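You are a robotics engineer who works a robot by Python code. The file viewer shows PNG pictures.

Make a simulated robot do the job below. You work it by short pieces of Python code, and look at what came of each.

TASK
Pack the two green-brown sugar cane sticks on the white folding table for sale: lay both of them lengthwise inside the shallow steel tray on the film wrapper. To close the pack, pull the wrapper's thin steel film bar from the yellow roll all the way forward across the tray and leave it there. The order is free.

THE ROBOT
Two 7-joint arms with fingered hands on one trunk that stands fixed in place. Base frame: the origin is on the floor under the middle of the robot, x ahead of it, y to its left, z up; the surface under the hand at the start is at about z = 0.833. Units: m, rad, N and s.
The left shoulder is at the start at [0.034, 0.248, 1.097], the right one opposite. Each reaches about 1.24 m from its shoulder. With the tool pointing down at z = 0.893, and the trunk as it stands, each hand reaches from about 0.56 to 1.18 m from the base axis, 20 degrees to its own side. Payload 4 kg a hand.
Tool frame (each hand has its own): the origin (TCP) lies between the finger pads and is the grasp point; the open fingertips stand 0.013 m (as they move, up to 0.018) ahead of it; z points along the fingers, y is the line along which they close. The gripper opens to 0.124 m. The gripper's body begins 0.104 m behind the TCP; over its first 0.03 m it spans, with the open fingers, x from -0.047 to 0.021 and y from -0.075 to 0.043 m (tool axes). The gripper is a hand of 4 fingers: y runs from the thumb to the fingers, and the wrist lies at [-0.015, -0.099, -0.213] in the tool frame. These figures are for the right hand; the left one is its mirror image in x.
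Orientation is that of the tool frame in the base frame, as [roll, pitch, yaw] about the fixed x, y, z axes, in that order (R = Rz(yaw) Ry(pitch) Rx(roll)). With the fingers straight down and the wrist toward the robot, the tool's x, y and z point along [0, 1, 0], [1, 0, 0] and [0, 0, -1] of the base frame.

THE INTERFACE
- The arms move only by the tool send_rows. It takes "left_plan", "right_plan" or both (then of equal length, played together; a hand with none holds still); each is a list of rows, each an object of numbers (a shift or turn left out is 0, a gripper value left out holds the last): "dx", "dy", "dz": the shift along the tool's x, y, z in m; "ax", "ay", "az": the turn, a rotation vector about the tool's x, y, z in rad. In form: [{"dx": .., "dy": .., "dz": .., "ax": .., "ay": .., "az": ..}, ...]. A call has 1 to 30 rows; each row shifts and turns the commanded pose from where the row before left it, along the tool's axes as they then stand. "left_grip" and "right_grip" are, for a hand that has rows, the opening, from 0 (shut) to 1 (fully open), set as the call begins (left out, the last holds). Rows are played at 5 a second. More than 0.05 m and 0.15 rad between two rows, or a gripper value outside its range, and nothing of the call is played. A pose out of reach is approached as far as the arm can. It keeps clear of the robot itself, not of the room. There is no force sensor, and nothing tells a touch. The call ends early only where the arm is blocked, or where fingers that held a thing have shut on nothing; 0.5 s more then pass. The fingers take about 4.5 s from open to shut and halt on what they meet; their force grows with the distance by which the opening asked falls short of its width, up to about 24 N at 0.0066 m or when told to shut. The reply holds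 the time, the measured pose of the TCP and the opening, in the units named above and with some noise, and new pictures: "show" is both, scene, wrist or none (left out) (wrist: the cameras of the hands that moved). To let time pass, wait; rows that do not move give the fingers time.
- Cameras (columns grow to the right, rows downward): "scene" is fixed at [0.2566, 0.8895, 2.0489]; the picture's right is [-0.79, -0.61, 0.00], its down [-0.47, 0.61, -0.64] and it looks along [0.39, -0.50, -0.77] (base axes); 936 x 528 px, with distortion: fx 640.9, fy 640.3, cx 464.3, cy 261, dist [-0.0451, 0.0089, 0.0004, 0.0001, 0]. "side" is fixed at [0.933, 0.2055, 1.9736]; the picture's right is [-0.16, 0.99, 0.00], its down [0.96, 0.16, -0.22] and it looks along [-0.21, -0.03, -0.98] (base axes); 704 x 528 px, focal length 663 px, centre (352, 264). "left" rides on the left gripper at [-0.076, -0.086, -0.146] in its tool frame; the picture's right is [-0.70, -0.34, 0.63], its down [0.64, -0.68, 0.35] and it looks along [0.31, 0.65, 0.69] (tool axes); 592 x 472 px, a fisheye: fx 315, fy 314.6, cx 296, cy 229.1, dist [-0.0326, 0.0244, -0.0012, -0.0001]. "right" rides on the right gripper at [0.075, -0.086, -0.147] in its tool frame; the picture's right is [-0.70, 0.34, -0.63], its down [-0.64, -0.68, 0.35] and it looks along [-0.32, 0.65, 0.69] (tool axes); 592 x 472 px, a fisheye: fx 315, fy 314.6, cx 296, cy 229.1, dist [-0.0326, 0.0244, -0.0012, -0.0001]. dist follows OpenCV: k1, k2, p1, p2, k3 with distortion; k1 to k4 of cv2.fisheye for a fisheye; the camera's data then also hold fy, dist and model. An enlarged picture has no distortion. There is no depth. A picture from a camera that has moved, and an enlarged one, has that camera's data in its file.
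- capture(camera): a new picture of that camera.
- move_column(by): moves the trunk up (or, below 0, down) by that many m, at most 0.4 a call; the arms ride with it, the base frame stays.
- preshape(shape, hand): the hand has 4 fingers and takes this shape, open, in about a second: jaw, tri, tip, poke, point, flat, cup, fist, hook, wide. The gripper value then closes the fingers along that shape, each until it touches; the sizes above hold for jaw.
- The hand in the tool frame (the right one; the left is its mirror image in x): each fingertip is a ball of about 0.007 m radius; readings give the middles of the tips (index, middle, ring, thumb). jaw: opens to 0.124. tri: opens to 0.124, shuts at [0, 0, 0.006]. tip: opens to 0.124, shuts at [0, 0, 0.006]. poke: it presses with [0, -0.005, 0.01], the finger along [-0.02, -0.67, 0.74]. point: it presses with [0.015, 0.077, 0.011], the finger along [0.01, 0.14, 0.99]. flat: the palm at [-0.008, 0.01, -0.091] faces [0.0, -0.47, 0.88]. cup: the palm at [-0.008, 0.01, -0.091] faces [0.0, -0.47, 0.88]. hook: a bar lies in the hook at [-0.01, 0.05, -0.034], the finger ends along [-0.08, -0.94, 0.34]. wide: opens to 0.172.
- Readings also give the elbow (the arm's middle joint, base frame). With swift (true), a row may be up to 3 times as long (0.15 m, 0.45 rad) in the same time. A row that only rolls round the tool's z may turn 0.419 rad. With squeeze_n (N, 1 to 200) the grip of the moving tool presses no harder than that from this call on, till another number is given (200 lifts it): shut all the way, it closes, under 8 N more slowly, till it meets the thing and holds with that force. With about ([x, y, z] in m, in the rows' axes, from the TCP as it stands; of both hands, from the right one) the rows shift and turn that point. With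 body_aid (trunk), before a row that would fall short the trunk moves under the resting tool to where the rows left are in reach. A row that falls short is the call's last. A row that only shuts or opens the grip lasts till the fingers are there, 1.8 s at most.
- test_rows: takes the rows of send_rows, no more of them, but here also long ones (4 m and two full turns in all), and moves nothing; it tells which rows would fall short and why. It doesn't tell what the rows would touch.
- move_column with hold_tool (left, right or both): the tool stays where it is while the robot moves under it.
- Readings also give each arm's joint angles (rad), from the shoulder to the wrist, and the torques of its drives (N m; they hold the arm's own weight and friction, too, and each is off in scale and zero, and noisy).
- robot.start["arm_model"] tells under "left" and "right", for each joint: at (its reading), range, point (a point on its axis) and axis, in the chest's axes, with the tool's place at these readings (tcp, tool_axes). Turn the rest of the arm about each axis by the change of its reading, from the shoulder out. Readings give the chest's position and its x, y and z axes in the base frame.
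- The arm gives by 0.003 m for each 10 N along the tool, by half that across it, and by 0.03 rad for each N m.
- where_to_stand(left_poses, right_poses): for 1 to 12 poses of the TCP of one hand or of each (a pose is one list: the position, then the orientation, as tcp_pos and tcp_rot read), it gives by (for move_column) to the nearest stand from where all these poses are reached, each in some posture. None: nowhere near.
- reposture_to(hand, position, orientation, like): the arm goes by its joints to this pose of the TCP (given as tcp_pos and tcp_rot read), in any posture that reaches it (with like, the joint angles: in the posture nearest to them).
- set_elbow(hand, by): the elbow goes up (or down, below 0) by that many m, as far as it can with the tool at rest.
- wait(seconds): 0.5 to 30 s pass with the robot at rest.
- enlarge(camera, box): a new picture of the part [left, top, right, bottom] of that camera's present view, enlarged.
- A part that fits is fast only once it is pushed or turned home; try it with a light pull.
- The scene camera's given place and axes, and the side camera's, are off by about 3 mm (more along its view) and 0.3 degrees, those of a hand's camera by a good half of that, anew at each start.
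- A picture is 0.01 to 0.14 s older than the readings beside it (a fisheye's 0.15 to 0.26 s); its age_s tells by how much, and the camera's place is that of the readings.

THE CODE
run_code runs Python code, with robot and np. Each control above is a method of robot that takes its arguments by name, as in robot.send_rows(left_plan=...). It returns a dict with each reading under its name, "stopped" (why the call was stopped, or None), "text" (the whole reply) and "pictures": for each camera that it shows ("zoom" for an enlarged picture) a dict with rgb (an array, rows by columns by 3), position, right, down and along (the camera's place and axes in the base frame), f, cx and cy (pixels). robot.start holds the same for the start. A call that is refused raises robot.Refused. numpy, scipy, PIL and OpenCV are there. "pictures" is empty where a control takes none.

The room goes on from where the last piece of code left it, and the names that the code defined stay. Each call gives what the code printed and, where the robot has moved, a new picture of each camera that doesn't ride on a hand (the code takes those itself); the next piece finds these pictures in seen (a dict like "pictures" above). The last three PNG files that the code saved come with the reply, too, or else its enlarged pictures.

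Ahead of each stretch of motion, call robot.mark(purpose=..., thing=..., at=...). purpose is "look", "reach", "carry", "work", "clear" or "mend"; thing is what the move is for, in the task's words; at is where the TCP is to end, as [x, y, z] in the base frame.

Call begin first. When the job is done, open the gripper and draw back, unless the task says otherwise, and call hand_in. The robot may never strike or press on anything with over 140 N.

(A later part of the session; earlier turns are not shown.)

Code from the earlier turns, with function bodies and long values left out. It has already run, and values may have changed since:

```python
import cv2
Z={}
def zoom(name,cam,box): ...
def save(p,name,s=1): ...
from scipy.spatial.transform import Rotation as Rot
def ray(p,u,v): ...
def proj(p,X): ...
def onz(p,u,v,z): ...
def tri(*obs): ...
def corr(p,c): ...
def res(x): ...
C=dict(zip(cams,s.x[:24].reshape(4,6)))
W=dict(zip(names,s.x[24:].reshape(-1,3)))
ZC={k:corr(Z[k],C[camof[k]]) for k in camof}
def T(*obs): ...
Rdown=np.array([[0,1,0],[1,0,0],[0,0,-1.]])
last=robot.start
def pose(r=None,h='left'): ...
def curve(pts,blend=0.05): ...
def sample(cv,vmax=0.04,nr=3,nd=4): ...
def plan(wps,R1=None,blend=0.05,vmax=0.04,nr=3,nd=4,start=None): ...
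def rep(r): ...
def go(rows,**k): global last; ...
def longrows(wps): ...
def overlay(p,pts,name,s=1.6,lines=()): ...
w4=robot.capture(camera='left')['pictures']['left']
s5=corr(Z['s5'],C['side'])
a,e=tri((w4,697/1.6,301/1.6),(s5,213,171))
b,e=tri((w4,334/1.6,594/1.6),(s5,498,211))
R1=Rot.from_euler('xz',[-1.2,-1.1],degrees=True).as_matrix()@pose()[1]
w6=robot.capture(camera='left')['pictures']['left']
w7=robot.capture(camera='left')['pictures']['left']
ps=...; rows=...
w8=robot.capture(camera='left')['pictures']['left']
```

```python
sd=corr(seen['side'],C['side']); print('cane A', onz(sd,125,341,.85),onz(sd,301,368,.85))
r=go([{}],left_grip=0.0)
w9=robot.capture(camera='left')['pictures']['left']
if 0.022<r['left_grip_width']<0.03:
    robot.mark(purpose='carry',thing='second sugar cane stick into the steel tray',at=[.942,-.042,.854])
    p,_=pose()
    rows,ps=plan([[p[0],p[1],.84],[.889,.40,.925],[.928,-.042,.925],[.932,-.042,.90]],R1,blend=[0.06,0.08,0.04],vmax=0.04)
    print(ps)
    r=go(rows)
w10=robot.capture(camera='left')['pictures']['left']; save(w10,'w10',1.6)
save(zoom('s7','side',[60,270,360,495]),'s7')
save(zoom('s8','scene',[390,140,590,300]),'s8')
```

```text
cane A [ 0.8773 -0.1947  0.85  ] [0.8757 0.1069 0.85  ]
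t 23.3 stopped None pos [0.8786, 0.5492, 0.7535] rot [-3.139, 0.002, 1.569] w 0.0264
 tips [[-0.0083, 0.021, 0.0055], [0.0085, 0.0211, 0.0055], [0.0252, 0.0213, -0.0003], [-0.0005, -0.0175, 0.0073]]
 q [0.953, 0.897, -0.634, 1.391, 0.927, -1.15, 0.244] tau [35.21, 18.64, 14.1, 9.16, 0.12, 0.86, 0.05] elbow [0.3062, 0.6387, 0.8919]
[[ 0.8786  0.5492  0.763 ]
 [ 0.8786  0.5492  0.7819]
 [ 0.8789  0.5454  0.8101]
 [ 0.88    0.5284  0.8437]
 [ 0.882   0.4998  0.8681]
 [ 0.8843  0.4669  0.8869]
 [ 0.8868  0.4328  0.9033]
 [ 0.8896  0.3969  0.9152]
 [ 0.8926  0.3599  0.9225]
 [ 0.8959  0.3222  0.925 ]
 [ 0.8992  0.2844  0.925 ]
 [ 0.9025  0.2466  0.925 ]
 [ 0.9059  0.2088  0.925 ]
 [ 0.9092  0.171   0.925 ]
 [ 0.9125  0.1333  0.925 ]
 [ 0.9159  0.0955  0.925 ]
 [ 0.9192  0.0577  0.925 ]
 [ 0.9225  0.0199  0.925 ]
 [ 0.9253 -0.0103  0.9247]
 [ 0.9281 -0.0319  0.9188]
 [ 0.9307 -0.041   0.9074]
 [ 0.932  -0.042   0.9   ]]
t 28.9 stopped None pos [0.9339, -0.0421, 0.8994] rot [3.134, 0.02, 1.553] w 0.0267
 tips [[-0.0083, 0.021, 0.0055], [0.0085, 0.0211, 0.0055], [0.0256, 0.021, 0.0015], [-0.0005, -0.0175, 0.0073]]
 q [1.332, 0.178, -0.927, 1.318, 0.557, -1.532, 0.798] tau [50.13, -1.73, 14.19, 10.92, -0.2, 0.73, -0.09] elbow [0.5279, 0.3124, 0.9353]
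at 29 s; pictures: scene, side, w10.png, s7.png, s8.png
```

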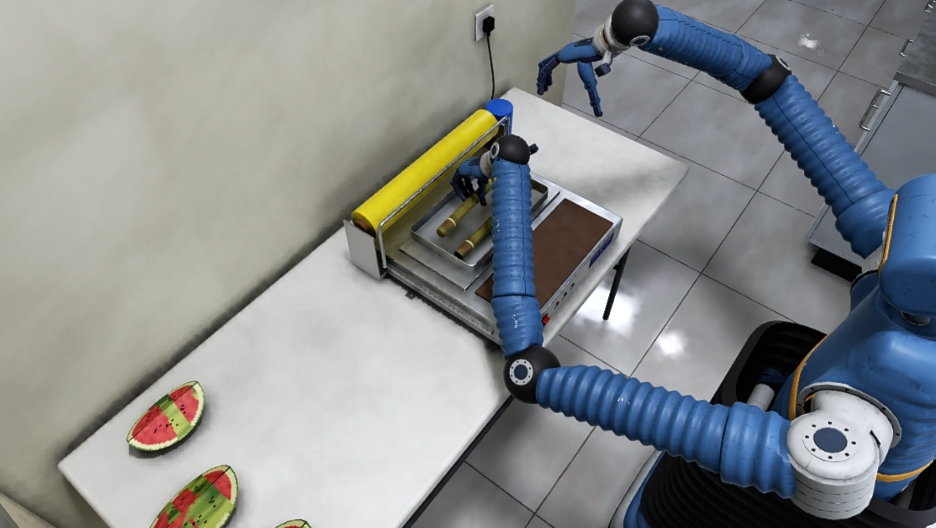

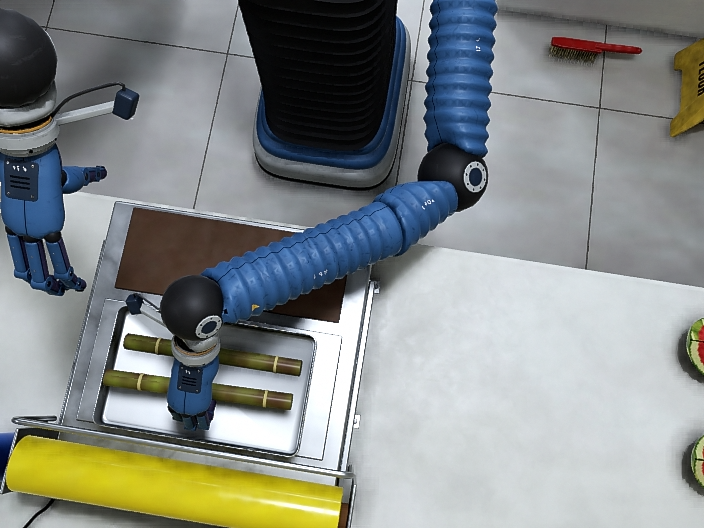

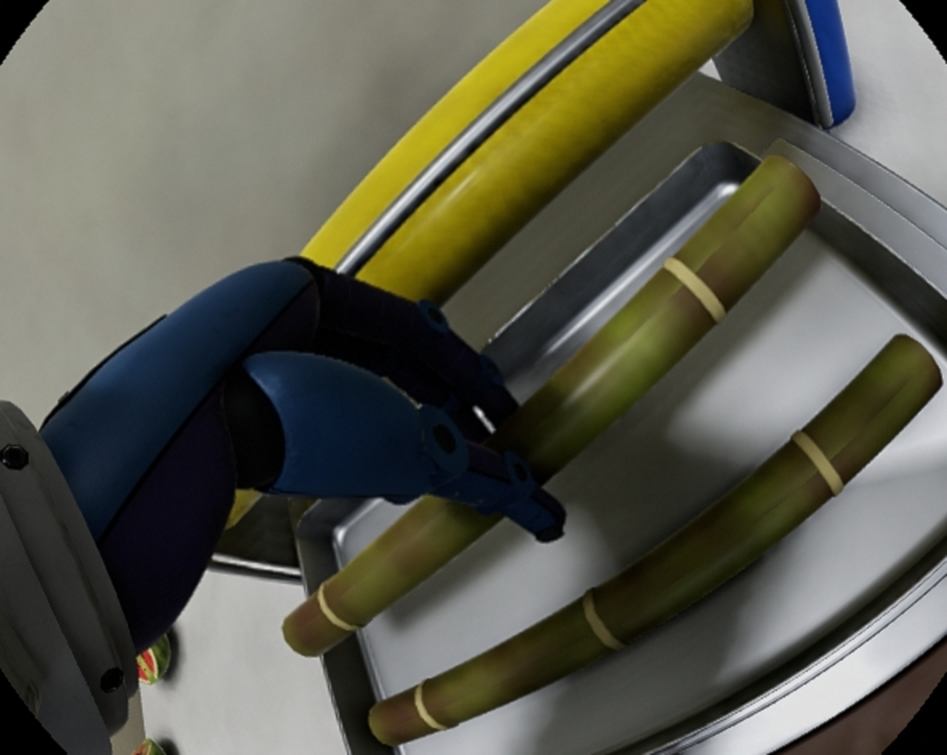

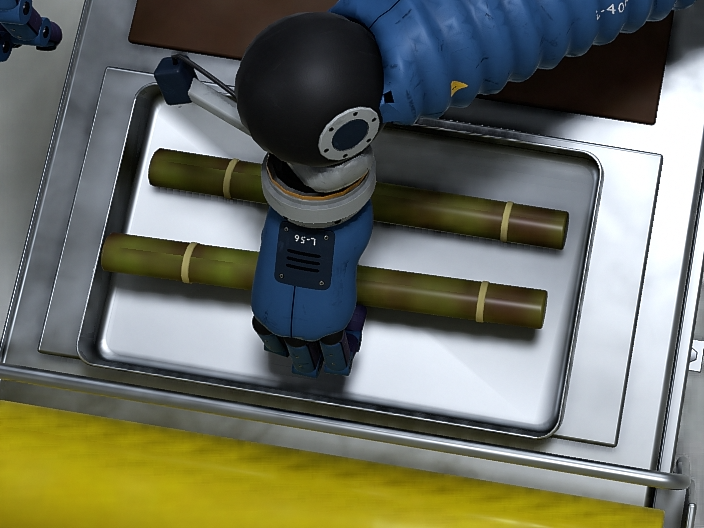

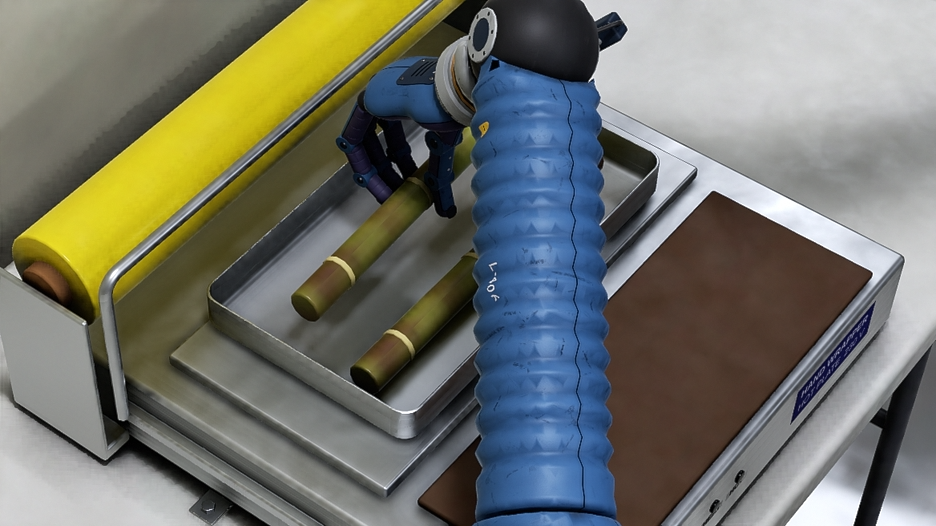

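```python
s7=corr(Z['s7'],C['side']); s8=corr(Z['s8'],C['scene'])
a,e=tri((w10,695/1.6,289/1.6),(s7,190,263)); print(a,e)
b,e=tri((w10,341/1.6,606/1.6),(s7,483,302)); print(b,e)
print(tri((s8,339,271),(s7,483,302)))
print('A', tri((w10,819/1.6,462/1.6),(s7,231,179)),tri((w10,434/1.6,703/1.6),(s7,507,222)),tri((s8,398,344),(s7,507,222)))
print(onz(s7,107,253,a[2]),onz(s7,544,309,b[2]))
print('yaw',np.degrees(np.arctan2(b[0]-a[0],b[1]-a[1])),'tilt',np.degrees(np.arctan2(b[2]-a[2],b[1]-a[1])))
# roll and bar as circles in the x-z plane from silhouettes
def line2(p,u,v):
    o,d=ray(p,u,v); d2=np.array([d[0],d[2]]); d2/=np.linalg.norm(d2); n=np.array([-d2[1],d2[0]]); return n, n@o[[0,2]]
L=[(Z['w5'],360/1.5,330/1.5,-1),(Z['w5'],560/1.5,440/1.5,1),(ZC['d'],400,289,1),(ZC['d'],200,512,-1),(s8,200,70,-1),(s8,300,150,1)]
A=[];B=[]
for p,u,v,sg in L[:5]:
    n,c=line2(p,u,v); A.append([n[0],n[1],-sg]); B.append(c)
x=np.linalg.lstsq(np.array(A),np.array(B),rcond=None)[0]; print('roll',x,np.array(A)@x-B)
L=[(Z['w5'],400/1.5,385/1.5),(ZC['d'],400,232),(ZC['b'],300,345),(w10,450/1.6,153/1.6),(w7,300/1.6,118/1.6),(ZC['i'],250,119)]
A=[];B=[]
for p,u,v in L:
    n,c=line2(p,u,v); A.append(n); B.append(c)
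x=np.linalg.lstsq(np.array(A),np.array(B),rcond=None)[0]; print('bar',x,np.array(A)@x-B)
save(zoom('s9','scene',[425,145,535,225]),'s9')
```

```text
[ 0.9398 -0.138   0.8993] [0.0007 0.0007]
[0.9327 0.0645 0.8961] [0.0018 0.0018]
(array([0.9344, 0.0636, 0.895 ]), array([0., 0.]))
A (array([ 0.877 , -0.1374,  0.8481]), array([0.0002, 0.0002])) (array([0.8768, 0.0653, 0.8561]), array([0.0001, 0.0001])) (array([0.8769, 0.0651, 0.8538]), array([0.0001, 0.0001]))
[ 0.9418 -0.1945  0.8993] [0.9325 0.1054 0.8961]
yaw -2.0194441930682645 tilt -0.9176667011107543
roll [1.0899 0.9063 0.0444] [ 0.0015  0.0017 -0.0014  0.0047 -0.0059]
bar [1.0233 0.953 ] [ 0.0002 -0.0002  0.0005 -0.0019  0.001   0.0005]
at 29 s; pictures: s9.png
```

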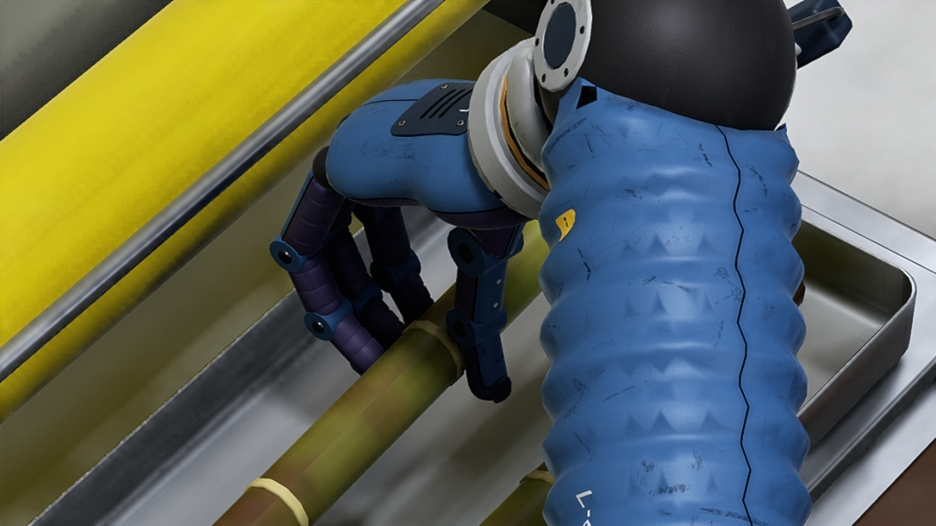

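```python
R2=Rot.from_euler('xz',[2.2,-1.8],degrees=True).as_matrix()@pose()[1]
rows,ps=plan([[.940,-.041,.854]],R2,vmax=0.018,nr=1,nd=3)
r=go(rows)
w11=robot.capture(camera='left')['pictures']['left']
robot.mark(purpose='clear',thing='second sugar cane stick',at=[.93,-.041,.90])
r=go([{}],left_grip=0.40)
w12=robot.capture(camera='left')['pictures']['left']; save(w12,'w12',1.6)
save(zoom('s10','scene',[390,140,590,300]),'s10')
save(zoom('s11','side',[60,270,360,495]),'s11')
```

```text
t 30.4 stopped None pos [0.9402, -0.0401, 0.8544] rot [3.134, -0.023, 1.522] w 0.0266
 tips [[-0.0083, 0.021, 0.0055], [0.0085, 0.0211, 0.0055], [0.0267, 0.0203, 0.0006], [0.001, -0.0184, 0.0088]]
 q [1.307, 0.182, -0.969, 1.292, 0.541, -1.477, 0.77] tau [48.1, -1.98, 13.22, 10.27, -0.2, 0.57, -0.14] elbow [0.5222, 0.3113, 0.9247]
t 32.2 stopped None pos [0.9395, -0.0399, 0.8535] rot [3.135, -0.024, 1.521] w 0.0524
 tips [[-0.008, 0.032, 0.0053], [0.0086, 0.032, 0.005], [0.0259, 0.0325, -0.0003], [-0.0006, -0.0363, 0.006]]
 q [1.307, 0.18, -0.97, 1.288, 0.541, -1.477, 0.768] tau [48.26, -2.39, 13.26, 10.31, -0.17, 0.57, -0.04] elbow [0.5222, 0.3113, 0.9247]
at 32 s; pictures: scene, side, w12.png, s10.png, s11.png
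```

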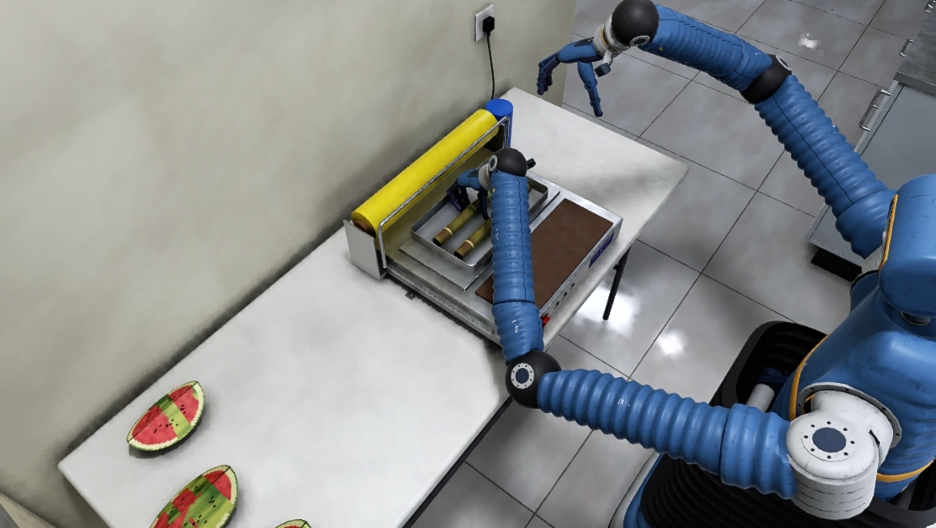

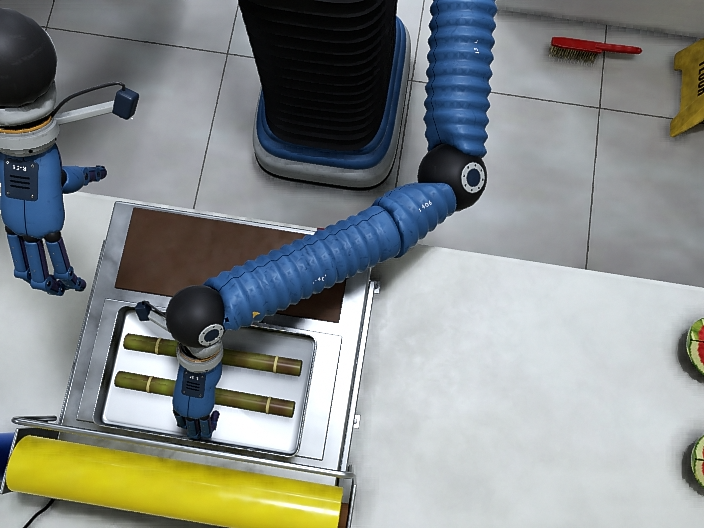

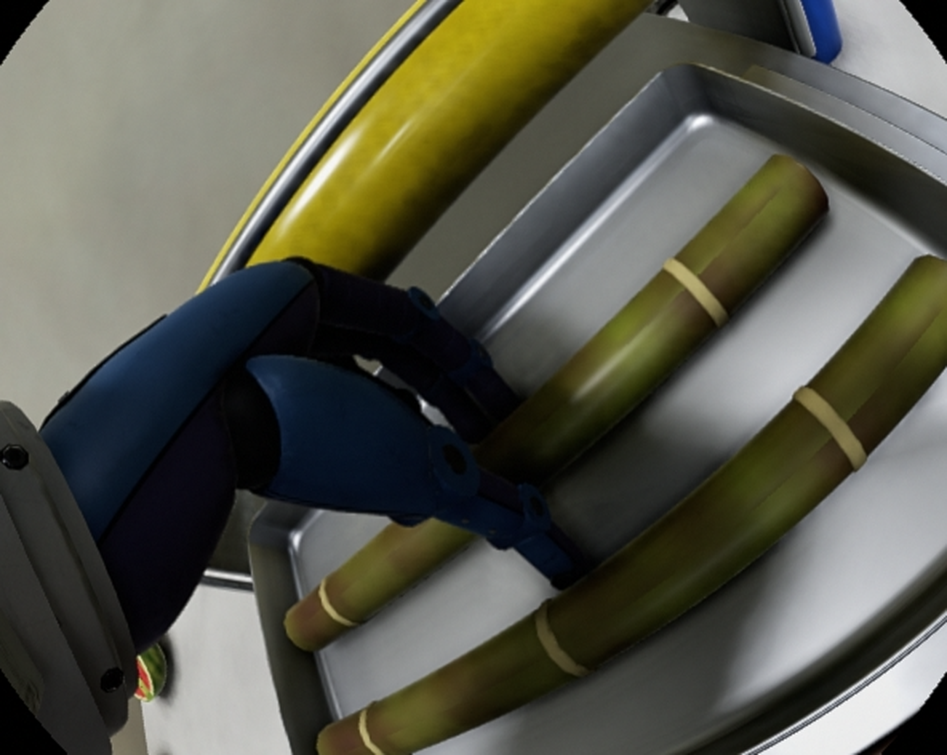

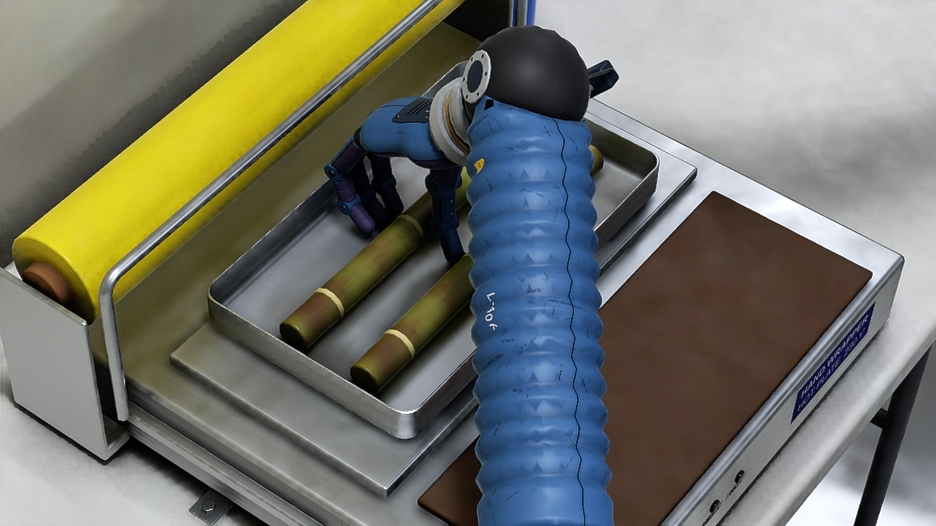

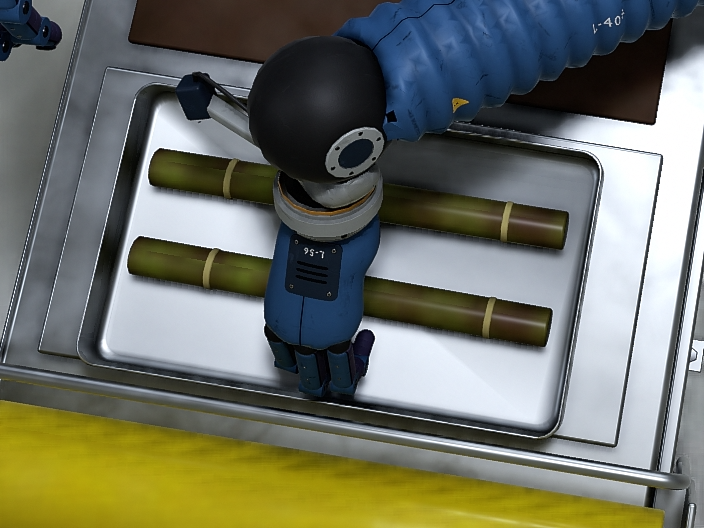

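```python
def yellow_lines(p,box=None):
    hsv=cv2.cvtColor(p['rgb'],cv2.COLOR_RGB2HSV)
    m=((hsv[...,0]>22)&(hsv[...,0]<33)&(hsv[...,1]>175)&(hsv[...,2]>60)).astype(np.uint8)
    m=cv2.morphologyEx(m,cv2.MORPH_OPEN,np.ones((3,3),np.uint8))
    vs,us=np.nonzero(m)
    d=((us-p['cx'])/p['f'])[:,None]*p['right']+((vs-p['cy'])/p['f'])[:,None]*p['down']+p['along']
    o=p['position']; ang=np.arctan2(d[:,2],d[:,0])
    c=np.array([1.088,0.912])-o[[0,2]]; a0=np.arctan2(c[1],c[0]); D=np.linalg.norm(c)
    k=np.abs(ang-a0)*D<0.052
    return o[[0,2]],np.percentile(ang[k],0.3),np.percentile(ang[k],99.7)
A=[];B=[]
for p,use in [(Z['w5'],(0,1)),(ZC['d'],(1,1)),(ZC['b'],(0,1)),(ZC['h'],(1,1)),(ZC['j'],(1,1))]:
    o,lo,hi=yellow_lines(p)
    for an,sg,u in ((lo,1,use[0]),(hi,-1,use[1])):
        if u: n=np.array([-np.sin(an),np.cos(an)]); A.append([n[0],n[1],-sg]); B.append(n@o)
x=np.linalg.lstsq(np.array(A),np.array(B),rcond=None)[0]; print('roll',x,np.array(A)@x-B)
roll=x
p,R=pose(); s11=corr(Z['s11'],C['side'])
for z in (.86,.885): print(R.T@(onz(s11,315,398,z)-p))
Rbar=Rot.from_euler('y',-15,degrees=True).as_matrix()@Rdown; print(Rbar)
bar=np.array([1.0233,-.035,.953])
G=bar+Rbar@np.array([0,-.002,.0015])
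for nm,q,rr in [('tip',(0,.0245,.005),.007),('dip',(0,.042,-.008),.009),('dipmid',(0,.046,-.003),.009),('pip',(0,.06,-.03),.01)]:
    X=G+Rbar@np.array(q); print(nm,X,np.linalg.norm(X[[0,2]]-roll[:2])-roll[2]-rr)
pre=G-Rbar[:,2]*0.03
wps=[[.939,-.04,.888],[.918,-.039,.925],[.925,-.037,1.0],G-Rbar[:,2]*0.052,pre]
rows,ps=plan(wps,Rbar,blend=[.012,.02,.04,.02],vmax=0.028,nr=2,nd=3)
print(G,ps)
# clearance of finger outline to the bar along the way
pp,RR=pose()
outl=np.array([[0,.032,.005],[0,.042,0],[0,.052,-.005],[0,.058,-.018],[0,.064,-.032],[0,.052,-.055],[0,.04,-.08],[0,-.034,.006]])
for rw in rows:
    pp=pp+RR@np.array([rw['dx'],rw['dy'],rw['dz']]); RR=RR@Rot.from_rotvec([rw['ax'],rw['ay'],rw['az']]).as_matrix()
    X=pp+outl@RR.T; print(round(np.min(np.linalg.norm(X[:,[0,2]]-bar[[0,2]],axis=1))-.015,4),end=' ')
d=Rbar.T@np.array([-.33,0,0])
print(robot.test_rows(left_plan=rows+[dict(dz=.03),dict(dx=d[0],dy=d[1],dz=d[2]),dict(dz=-.1)])['text'])
```

```text
roll [1.0881 0.9041 0.0401] [ 0.0003  0.0001  0.0004 -0.0006 -0.0006 -0.0002  0.0005  0.0002]
[ 0.0001  0.0771 -0.006 ]
[ 0.0062  0.0751 -0.0309]
[[ 0.      0.9659  0.2588]
 [ 1.      0.      0.    ]
 [ 0.      0.2588 -0.9659]]
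tip [ 1.0467 -0.035   0.9525] 0.016687112244908056
dip [ 1.0603 -0.035   0.9696] 0.022172168669258516
dipmid [ 1.0654 -0.035   0.9658] 0.01674305175083869
pip [ 1.0719 -0.035   0.9955] 0.04282128948507141
[ 1.0218 -0.035   0.951 ] [[ 0.9394 -0.0399  0.8628]
 [ 0.9388 -0.04    0.8814]
 [ 0.9282 -0.0395  0.9071]
 [ 0.9198 -0.0388  0.9335]
 [ 0.9214 -0.038   0.9613]
 [ 0.9307 -0.0372  0.9872]
 [ 0.955  -0.0363  0.9998]
 [ 0.9829 -0.0356  1.0009]
 [ 1.0032 -0.0351  0.9973]
 [ 1.0119 -0.035   0.9867]
 [ 1.014  -0.035   0.98  ]]
0.0314 0.0227 0.0199 0.0318 0.0397 0.0483 0.0448 0.0355 0.0336 0.0273 0.0231 every row is in reach
left fingertips at the last pose, as now bent (base frame): [[0.698, -0.045, 1.051], [0.698, -0.028, 1.051], [0.696, -0.011, 1.056], [0.632, -0.037, 1.033]]
at 32 s; pictures: scene, side
```

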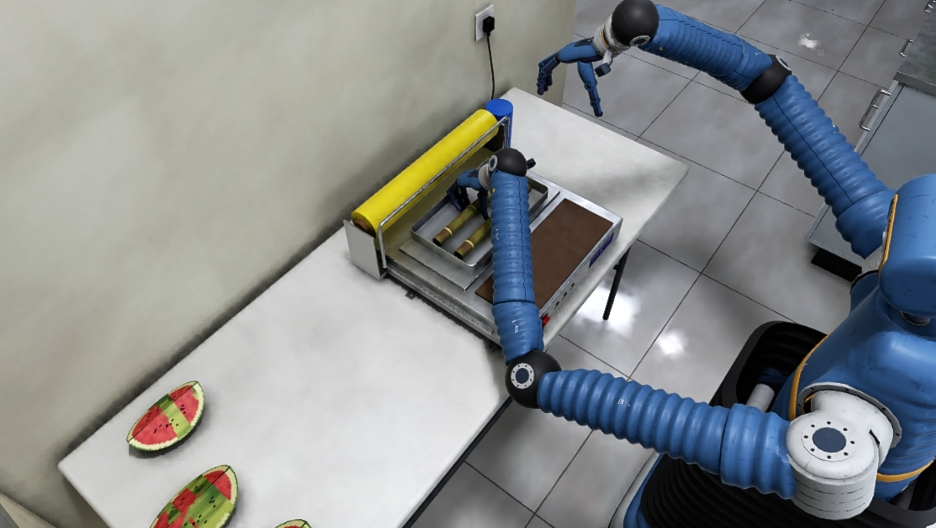

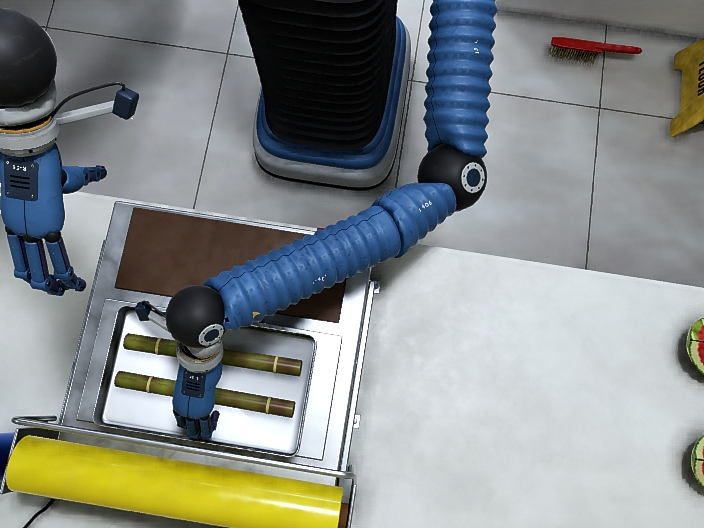

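```python
robot.mark(purpose='reach',thing='thin steel film bar',at=[float(v) for v in G])
wps=[[.939,-.04,.888],[.918,-.039,.925],[.925,-.037,1.0],G-Rbar[:,2]*0.05,G]
rows,ps=plan(wps,Rbar,blend=[.012,.02,.04,.025],vmax=0.028,nr=2,nd=4)
print(ps)
r=go(rows)
w13=robot.capture(camera='left')['pictures']['left']
overlay(w13,[pose()[0]],'w13',lines=[([1.0233,-.29,.953],[1.0233,.21,.953])])
save(zoom('s12','scene',[400,125,510,205]),'s12')
save(zoom('s13','side',[100,380,240,490]),'s13')
```

```text
[[ 0.9394 -0.0399  0.8623]
 [ 0.939  -0.04    0.88  ]
 [ 0.9297 -0.0396  0.9045]
 [ 0.9203 -0.0389  0.929 ]
 [ 0.9208 -0.0382  0.9554]
 [ 0.9266 -0.0374  0.981 ]
 [ 0.9466 -0.0365  0.9972]
 [ 0.9728 -0.0359  0.9996]
 [ 0.9988 -0.0353  0.9965]
 [ 1.0131 -0.035   0.9816]
 [ 1.0176 -0.035   0.9664]
 [ 1.0204 -0.035   0.9561]
 [ 1.0218 -0.035   0.951 ]]
t 35.3 stopped None pos [1.0221, -0.0354, 0.95] rot [2.878, 0.003, 1.572] w 0.049
 tips [[-0.008, 0.032, 0.0053], [0.0086, 0.032, 0.005], [0.0259, 0.0325, -0.0003], [0.0003, -0.0337, 0.0068]]
 q [1.408, 0.15, -0.956, 1.18, 0.405, -1.309, 0.799] tau [50.68, -2.18, 13.2, 10.49, -0.35, 0.75, -0.06] elbow [0.5406, 0.294, 0.9734]
at 35 s; pictures: scene, side, w13.png, s12.png, s13.png
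```

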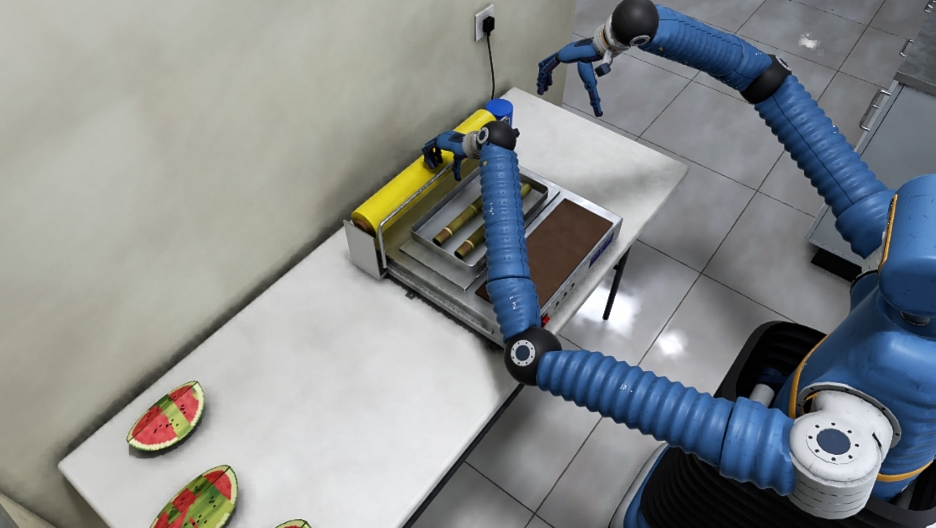

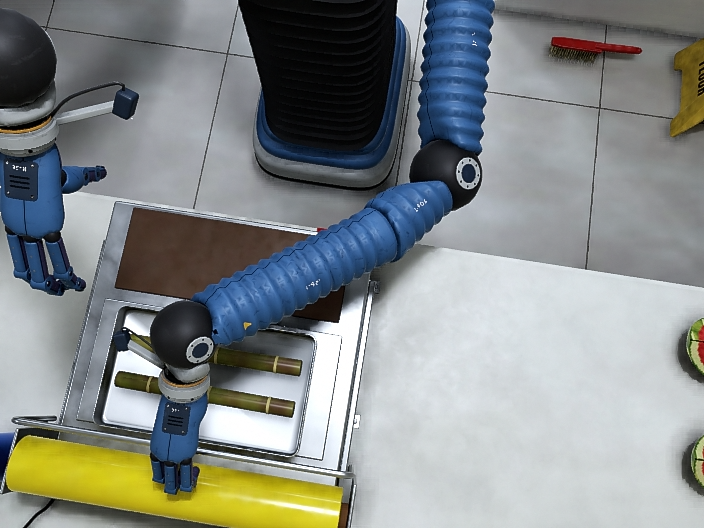

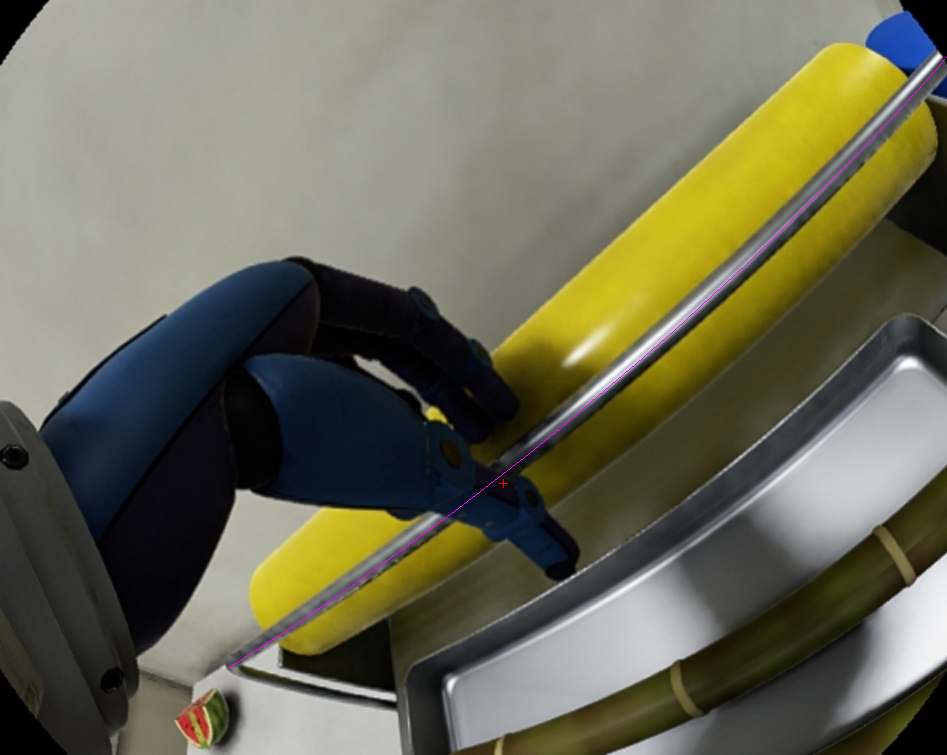

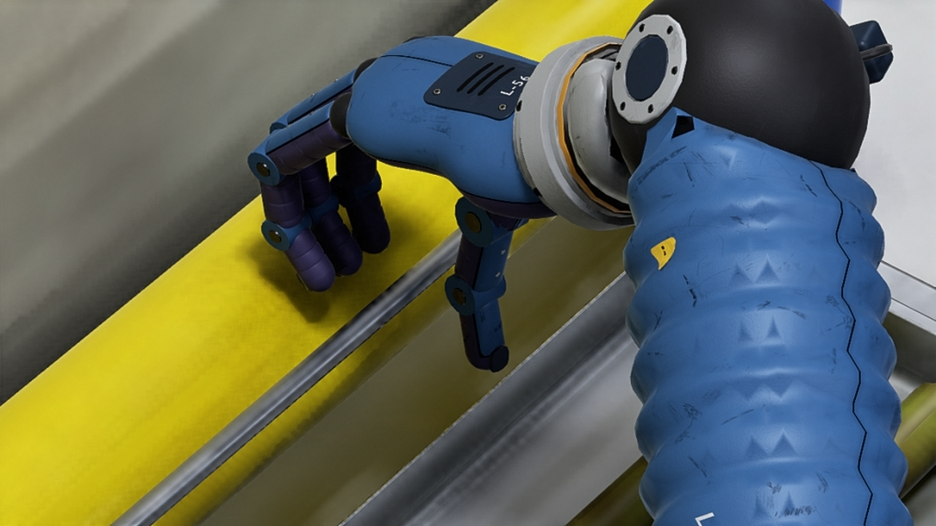

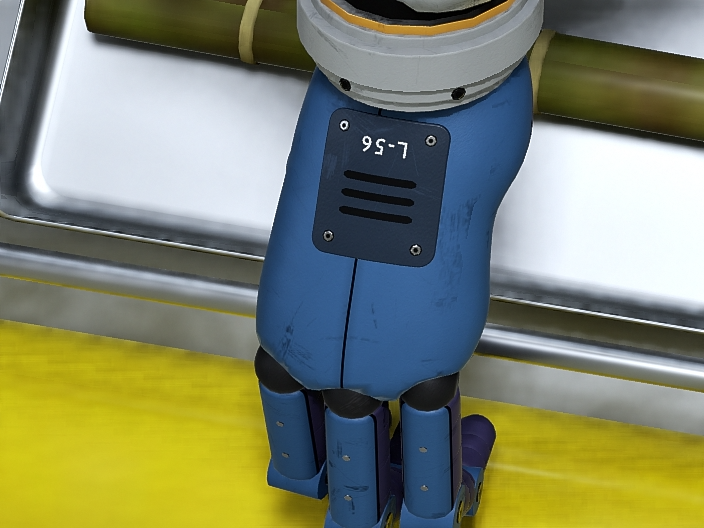

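```python
free=[robot.capture(camera='left') for _ in range(6)]
print(free[0].keys())
r=go([{}],left_grip=0.0)
w14=robot.capture(camera='left')['pictures']['left']
overlay(w14,[pose()[0]],'w14',lines=[([1.0233,-.29,.953],[1.0233,.21,.953])])
save(zoom('s14','scene',[400,125,510,205]),'s14')
```

```text
dict_keys(['stopped', 'text', 'taken', 'pictures'])
t 37.6 stopped None pos [1.0211, -0.0351, 0.9495] rot [2.88, 0.001, 1.571] w 0.0057
 tips [[-0.0092, 0.0098, 0.0049], [0.0085, 0.0105, 0.0054], [0.0249, 0.0131, 0.0003], [0.0, -0.0098, 0.0078]]
 q [1.407, 0.152, -0.958, 1.182, 0.405, -1.307, 0.798] tau [54.97, -1.79, 14.43, 10.69, -0.88, 1.4, 0.11] elbow [0.5386, 0.2949, 0.9733]
at 38 s; pictures: scene, side, w14.png, s14.png
```

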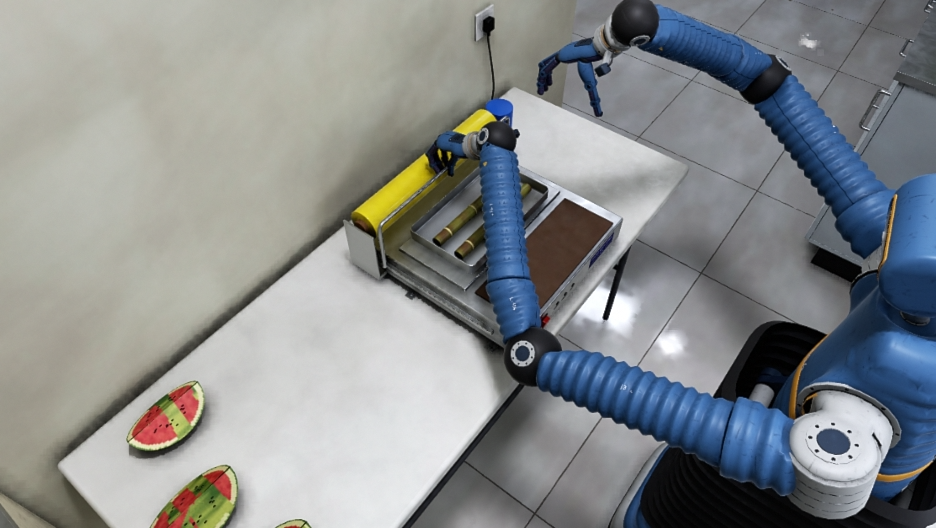

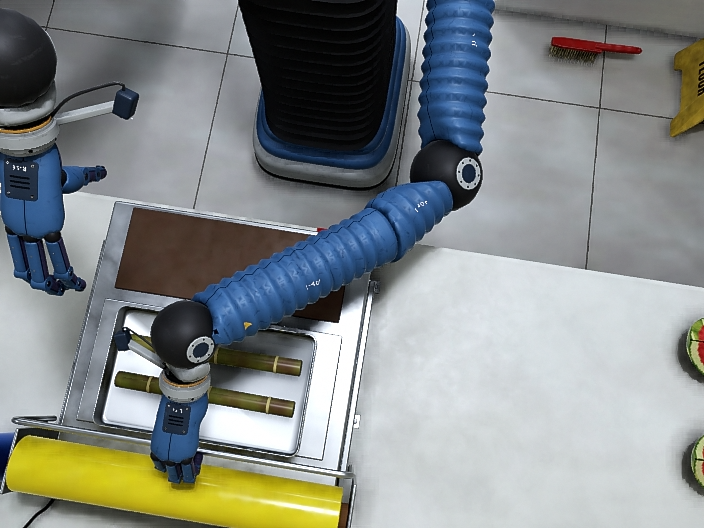

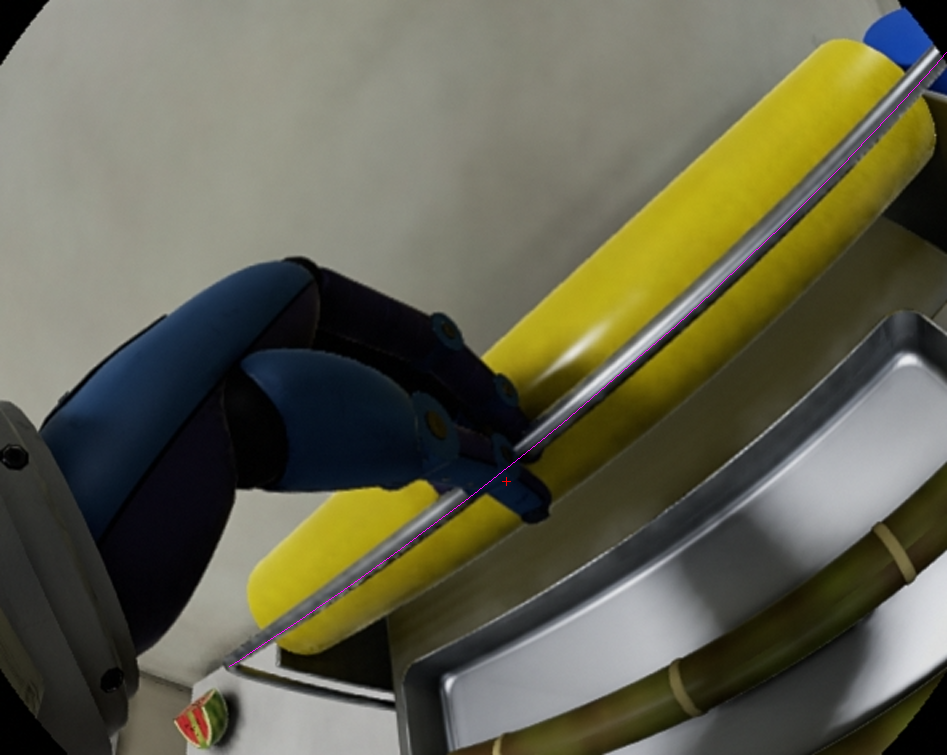

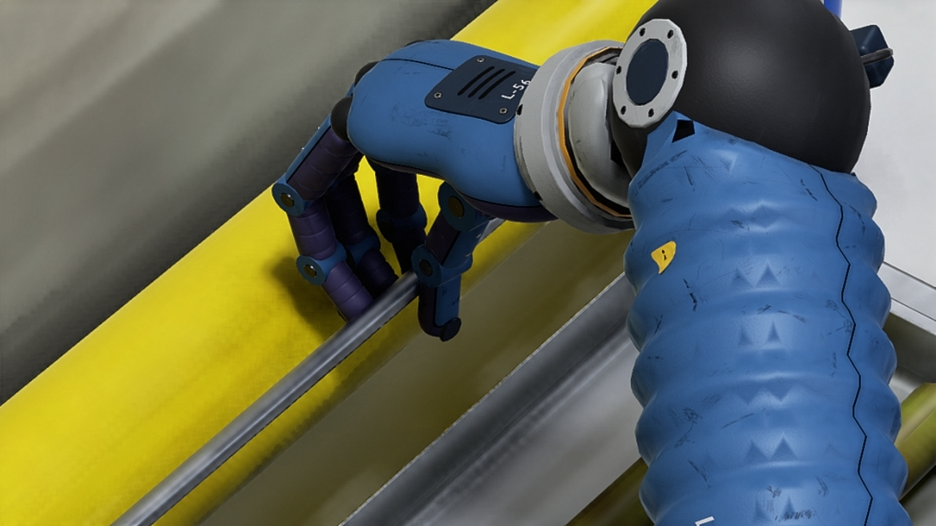

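```python
AM=robot.start['arm_model']['left']
def jac(r):
    q=np.array(r['left_joint angles'])-AM['at']; pts=np.array(AM['point']); ax=np.array(AM['axis']); tcp=np.array(AM['tcp'])
    for i in range(7):
        Rm=Rot.from_rotvec(ax[i]/np.linalg.norm(ax[i])*q[i]).as_matrix()
        pts[i+1:]=(pts[i+1:]-pts[i])@Rm.T+pts[i]; ax[i+1:]=ax[i+1:]@Rm.T; tcp=Rm@(tcp-pts[i])+pts[i]
    Rc=np.array(r['chest axes']).T; pc=np.array(r['chest position'])
    pts=pts@Rc.T+pc; ax=ax@Rc.T; tcp=Rc@tcp+pc
    return np.cross(ax,tcp-pts),pts,ax,tcp
log=[last]
robot.mark(purpose='work',thing='thin steel film bar, pulled forward across the tray',at=[.712,-.035,.951])
cmd=np.array([1.0220,-.0353,.950])
def pull(x,vmax,nr=2,nd=2,dz=0):
    global cmd
    tgt=np.array([x,cmd[1],cmd[2]+dz])
    rows,ps=plan([tgt],None,vmax=vmax,nr=nr,nd=nd,start=(cmd,Rbar)); cmd=tgt
    r=go(rows); log.append(r); print(' cmd',cmd,'lag',np.array(r['left_tcp_pos'])-cmd); return r
r=pull(.805,0.024,dz=0.001)
print(jac(r)[3])
w15=robot.capture(camera='left')['pictures']['left']; save(w15,'w15',1.6)
save(zoom('s15','scene',[340,100,640,370]),'s15')
save(zoom('s16','side',[0,190,400,528]),'s16')
```

```text
t 40.4 stopped None pos [0.8057, -0.035, 0.9501] rot [2.878, 0.003, 1.572] w 0.0046
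 tips [[-0.0097, 0.0091, 0.0049], [0.0085, 0.0105, 0.0054], [0.0248, 0.0136, 0.0006], [0.0, -0.0072, 0.0065]]
 q [1.265, 0.314, -0.974, 1.827, 0.37, -1.691, 1.011] tau [48.17, -6.19, 17.44, 10.78, -0.52, 1.67, 0.28] elbow [0.5008, 0.3811, 0.9103]
 cmd [ 0.805  -0.0353  0.951 ] lag [ 0.0007  0.0003 -0.0009]
[ 0.801  -0.0366  0.9545]
at 40 s; pictures: scene, side, w15.png, s15.png, s16.png
```

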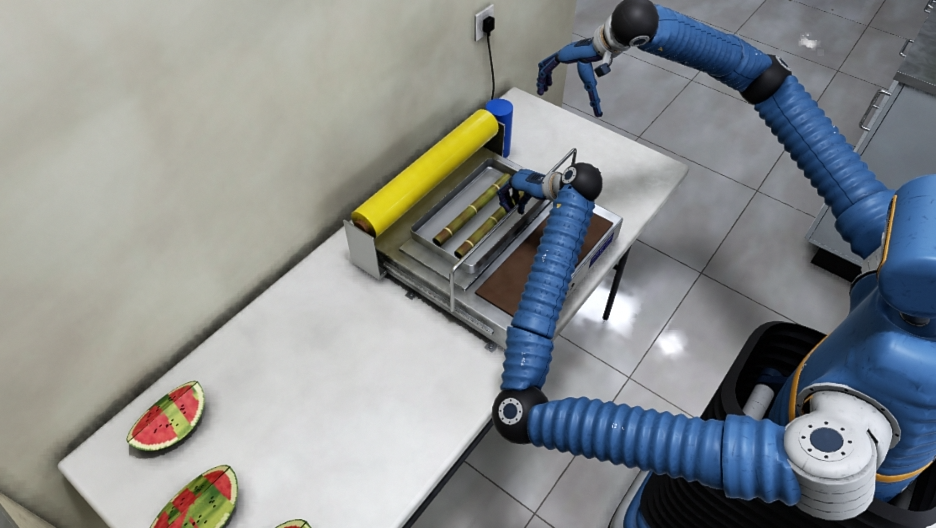

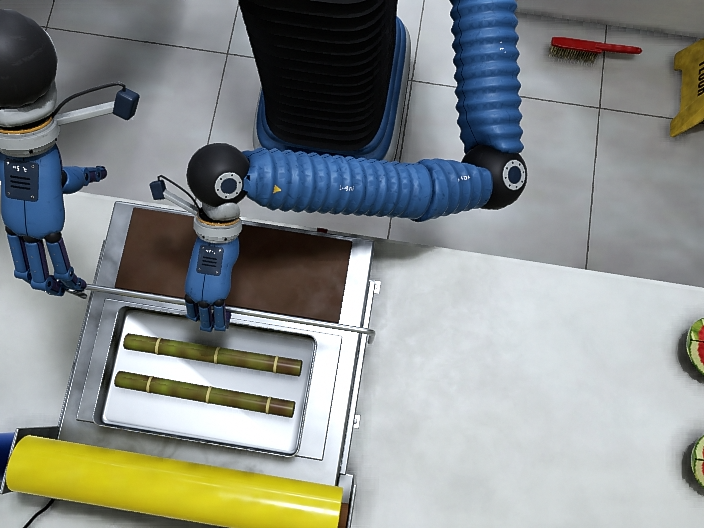

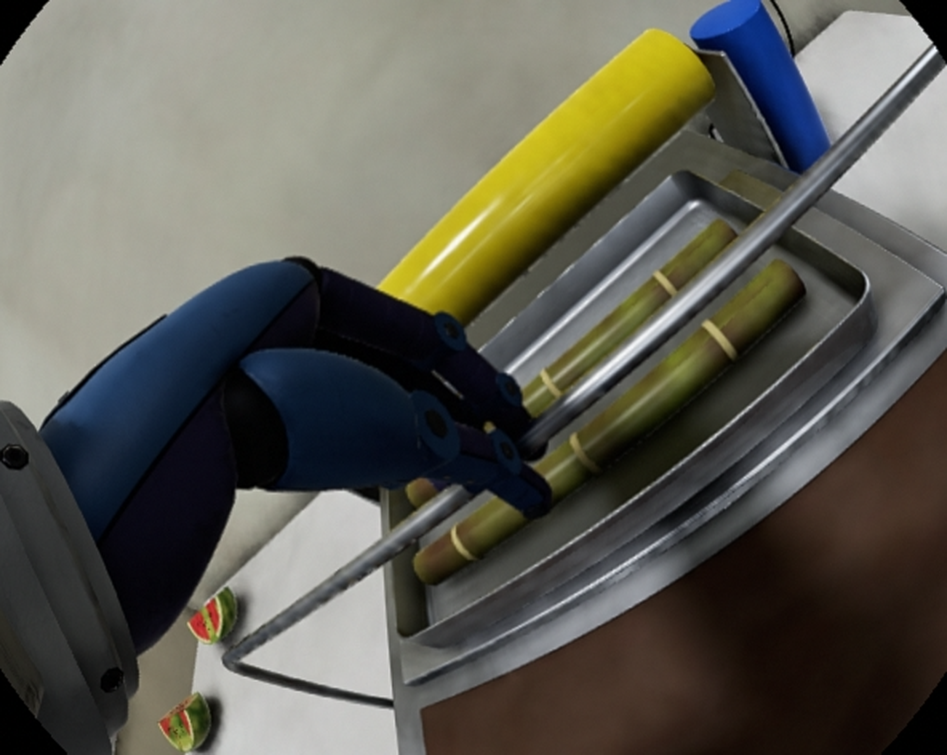

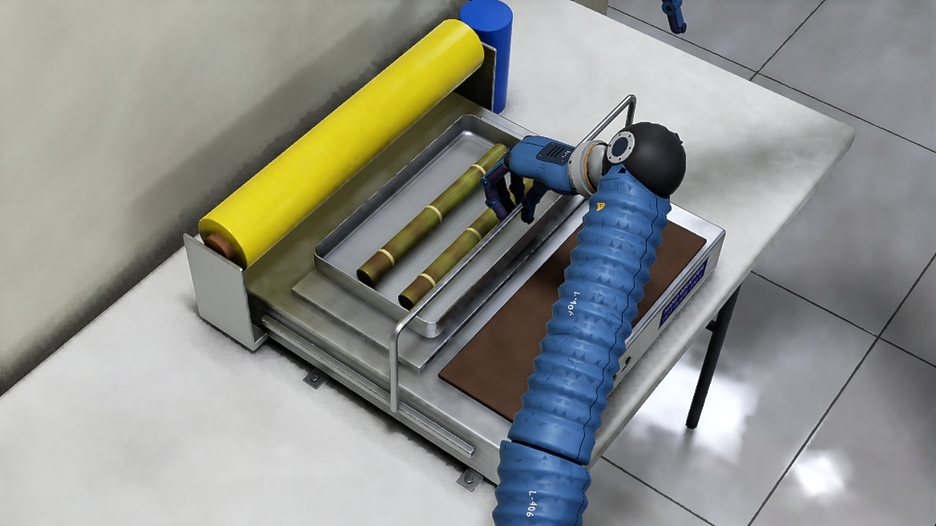

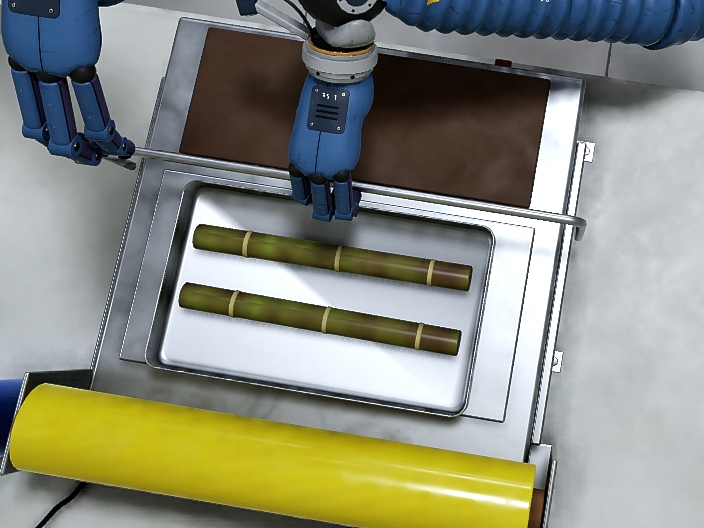

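```python
s16=corr(Z['s16'],C['side'])
print('rail',onz(s16,537,444,.796),onz(s16,582,141,.796),'bar',onz(s16,500,208,.953))
r=pull(.730,0.011,nr=1,nd=2)
w16=robot.capture(camera='left')['pictures']['left']; save(w16,'w16',1.6)
save(zoom('s17','side',[280,220,420,360]),'s17')
```

```text
rail [1.0377 0.2046 0.796 ] [0.6982 0.2032 0.796 ] bar [0.8088 0.1329 0.953 ]
t 43.5 stopped stopped in row 9 (left hand): the arm was blocked; the commanded pose is now the measured one pos [0.7662, -0.0349, 0.9412] rot [2.916, 0.008, 1.581] w 0.0
 tips [[-0.0097, 0.0175, 0.0078], [0.0113, 0.011, 0.006], [0.0256, 0.0227, 0.0016], [-0.001, 0.0094, 0.0023]]
 q [1.229, 0.323, -0.962, 1.915, 0.38, -1.772, 1.04] tau [46.07, -6.26, 16.12, 16.07, 0.78, -0.02, -0.23] elbow [0.4945, 0.3851, 0.8925]
 cmd [ 0.73   -0.0353  0.951 ] lag [ 0.0362  0.0004 -0.0098]
at 44 s; pictures: scene, side, w16.png, s17.png
```

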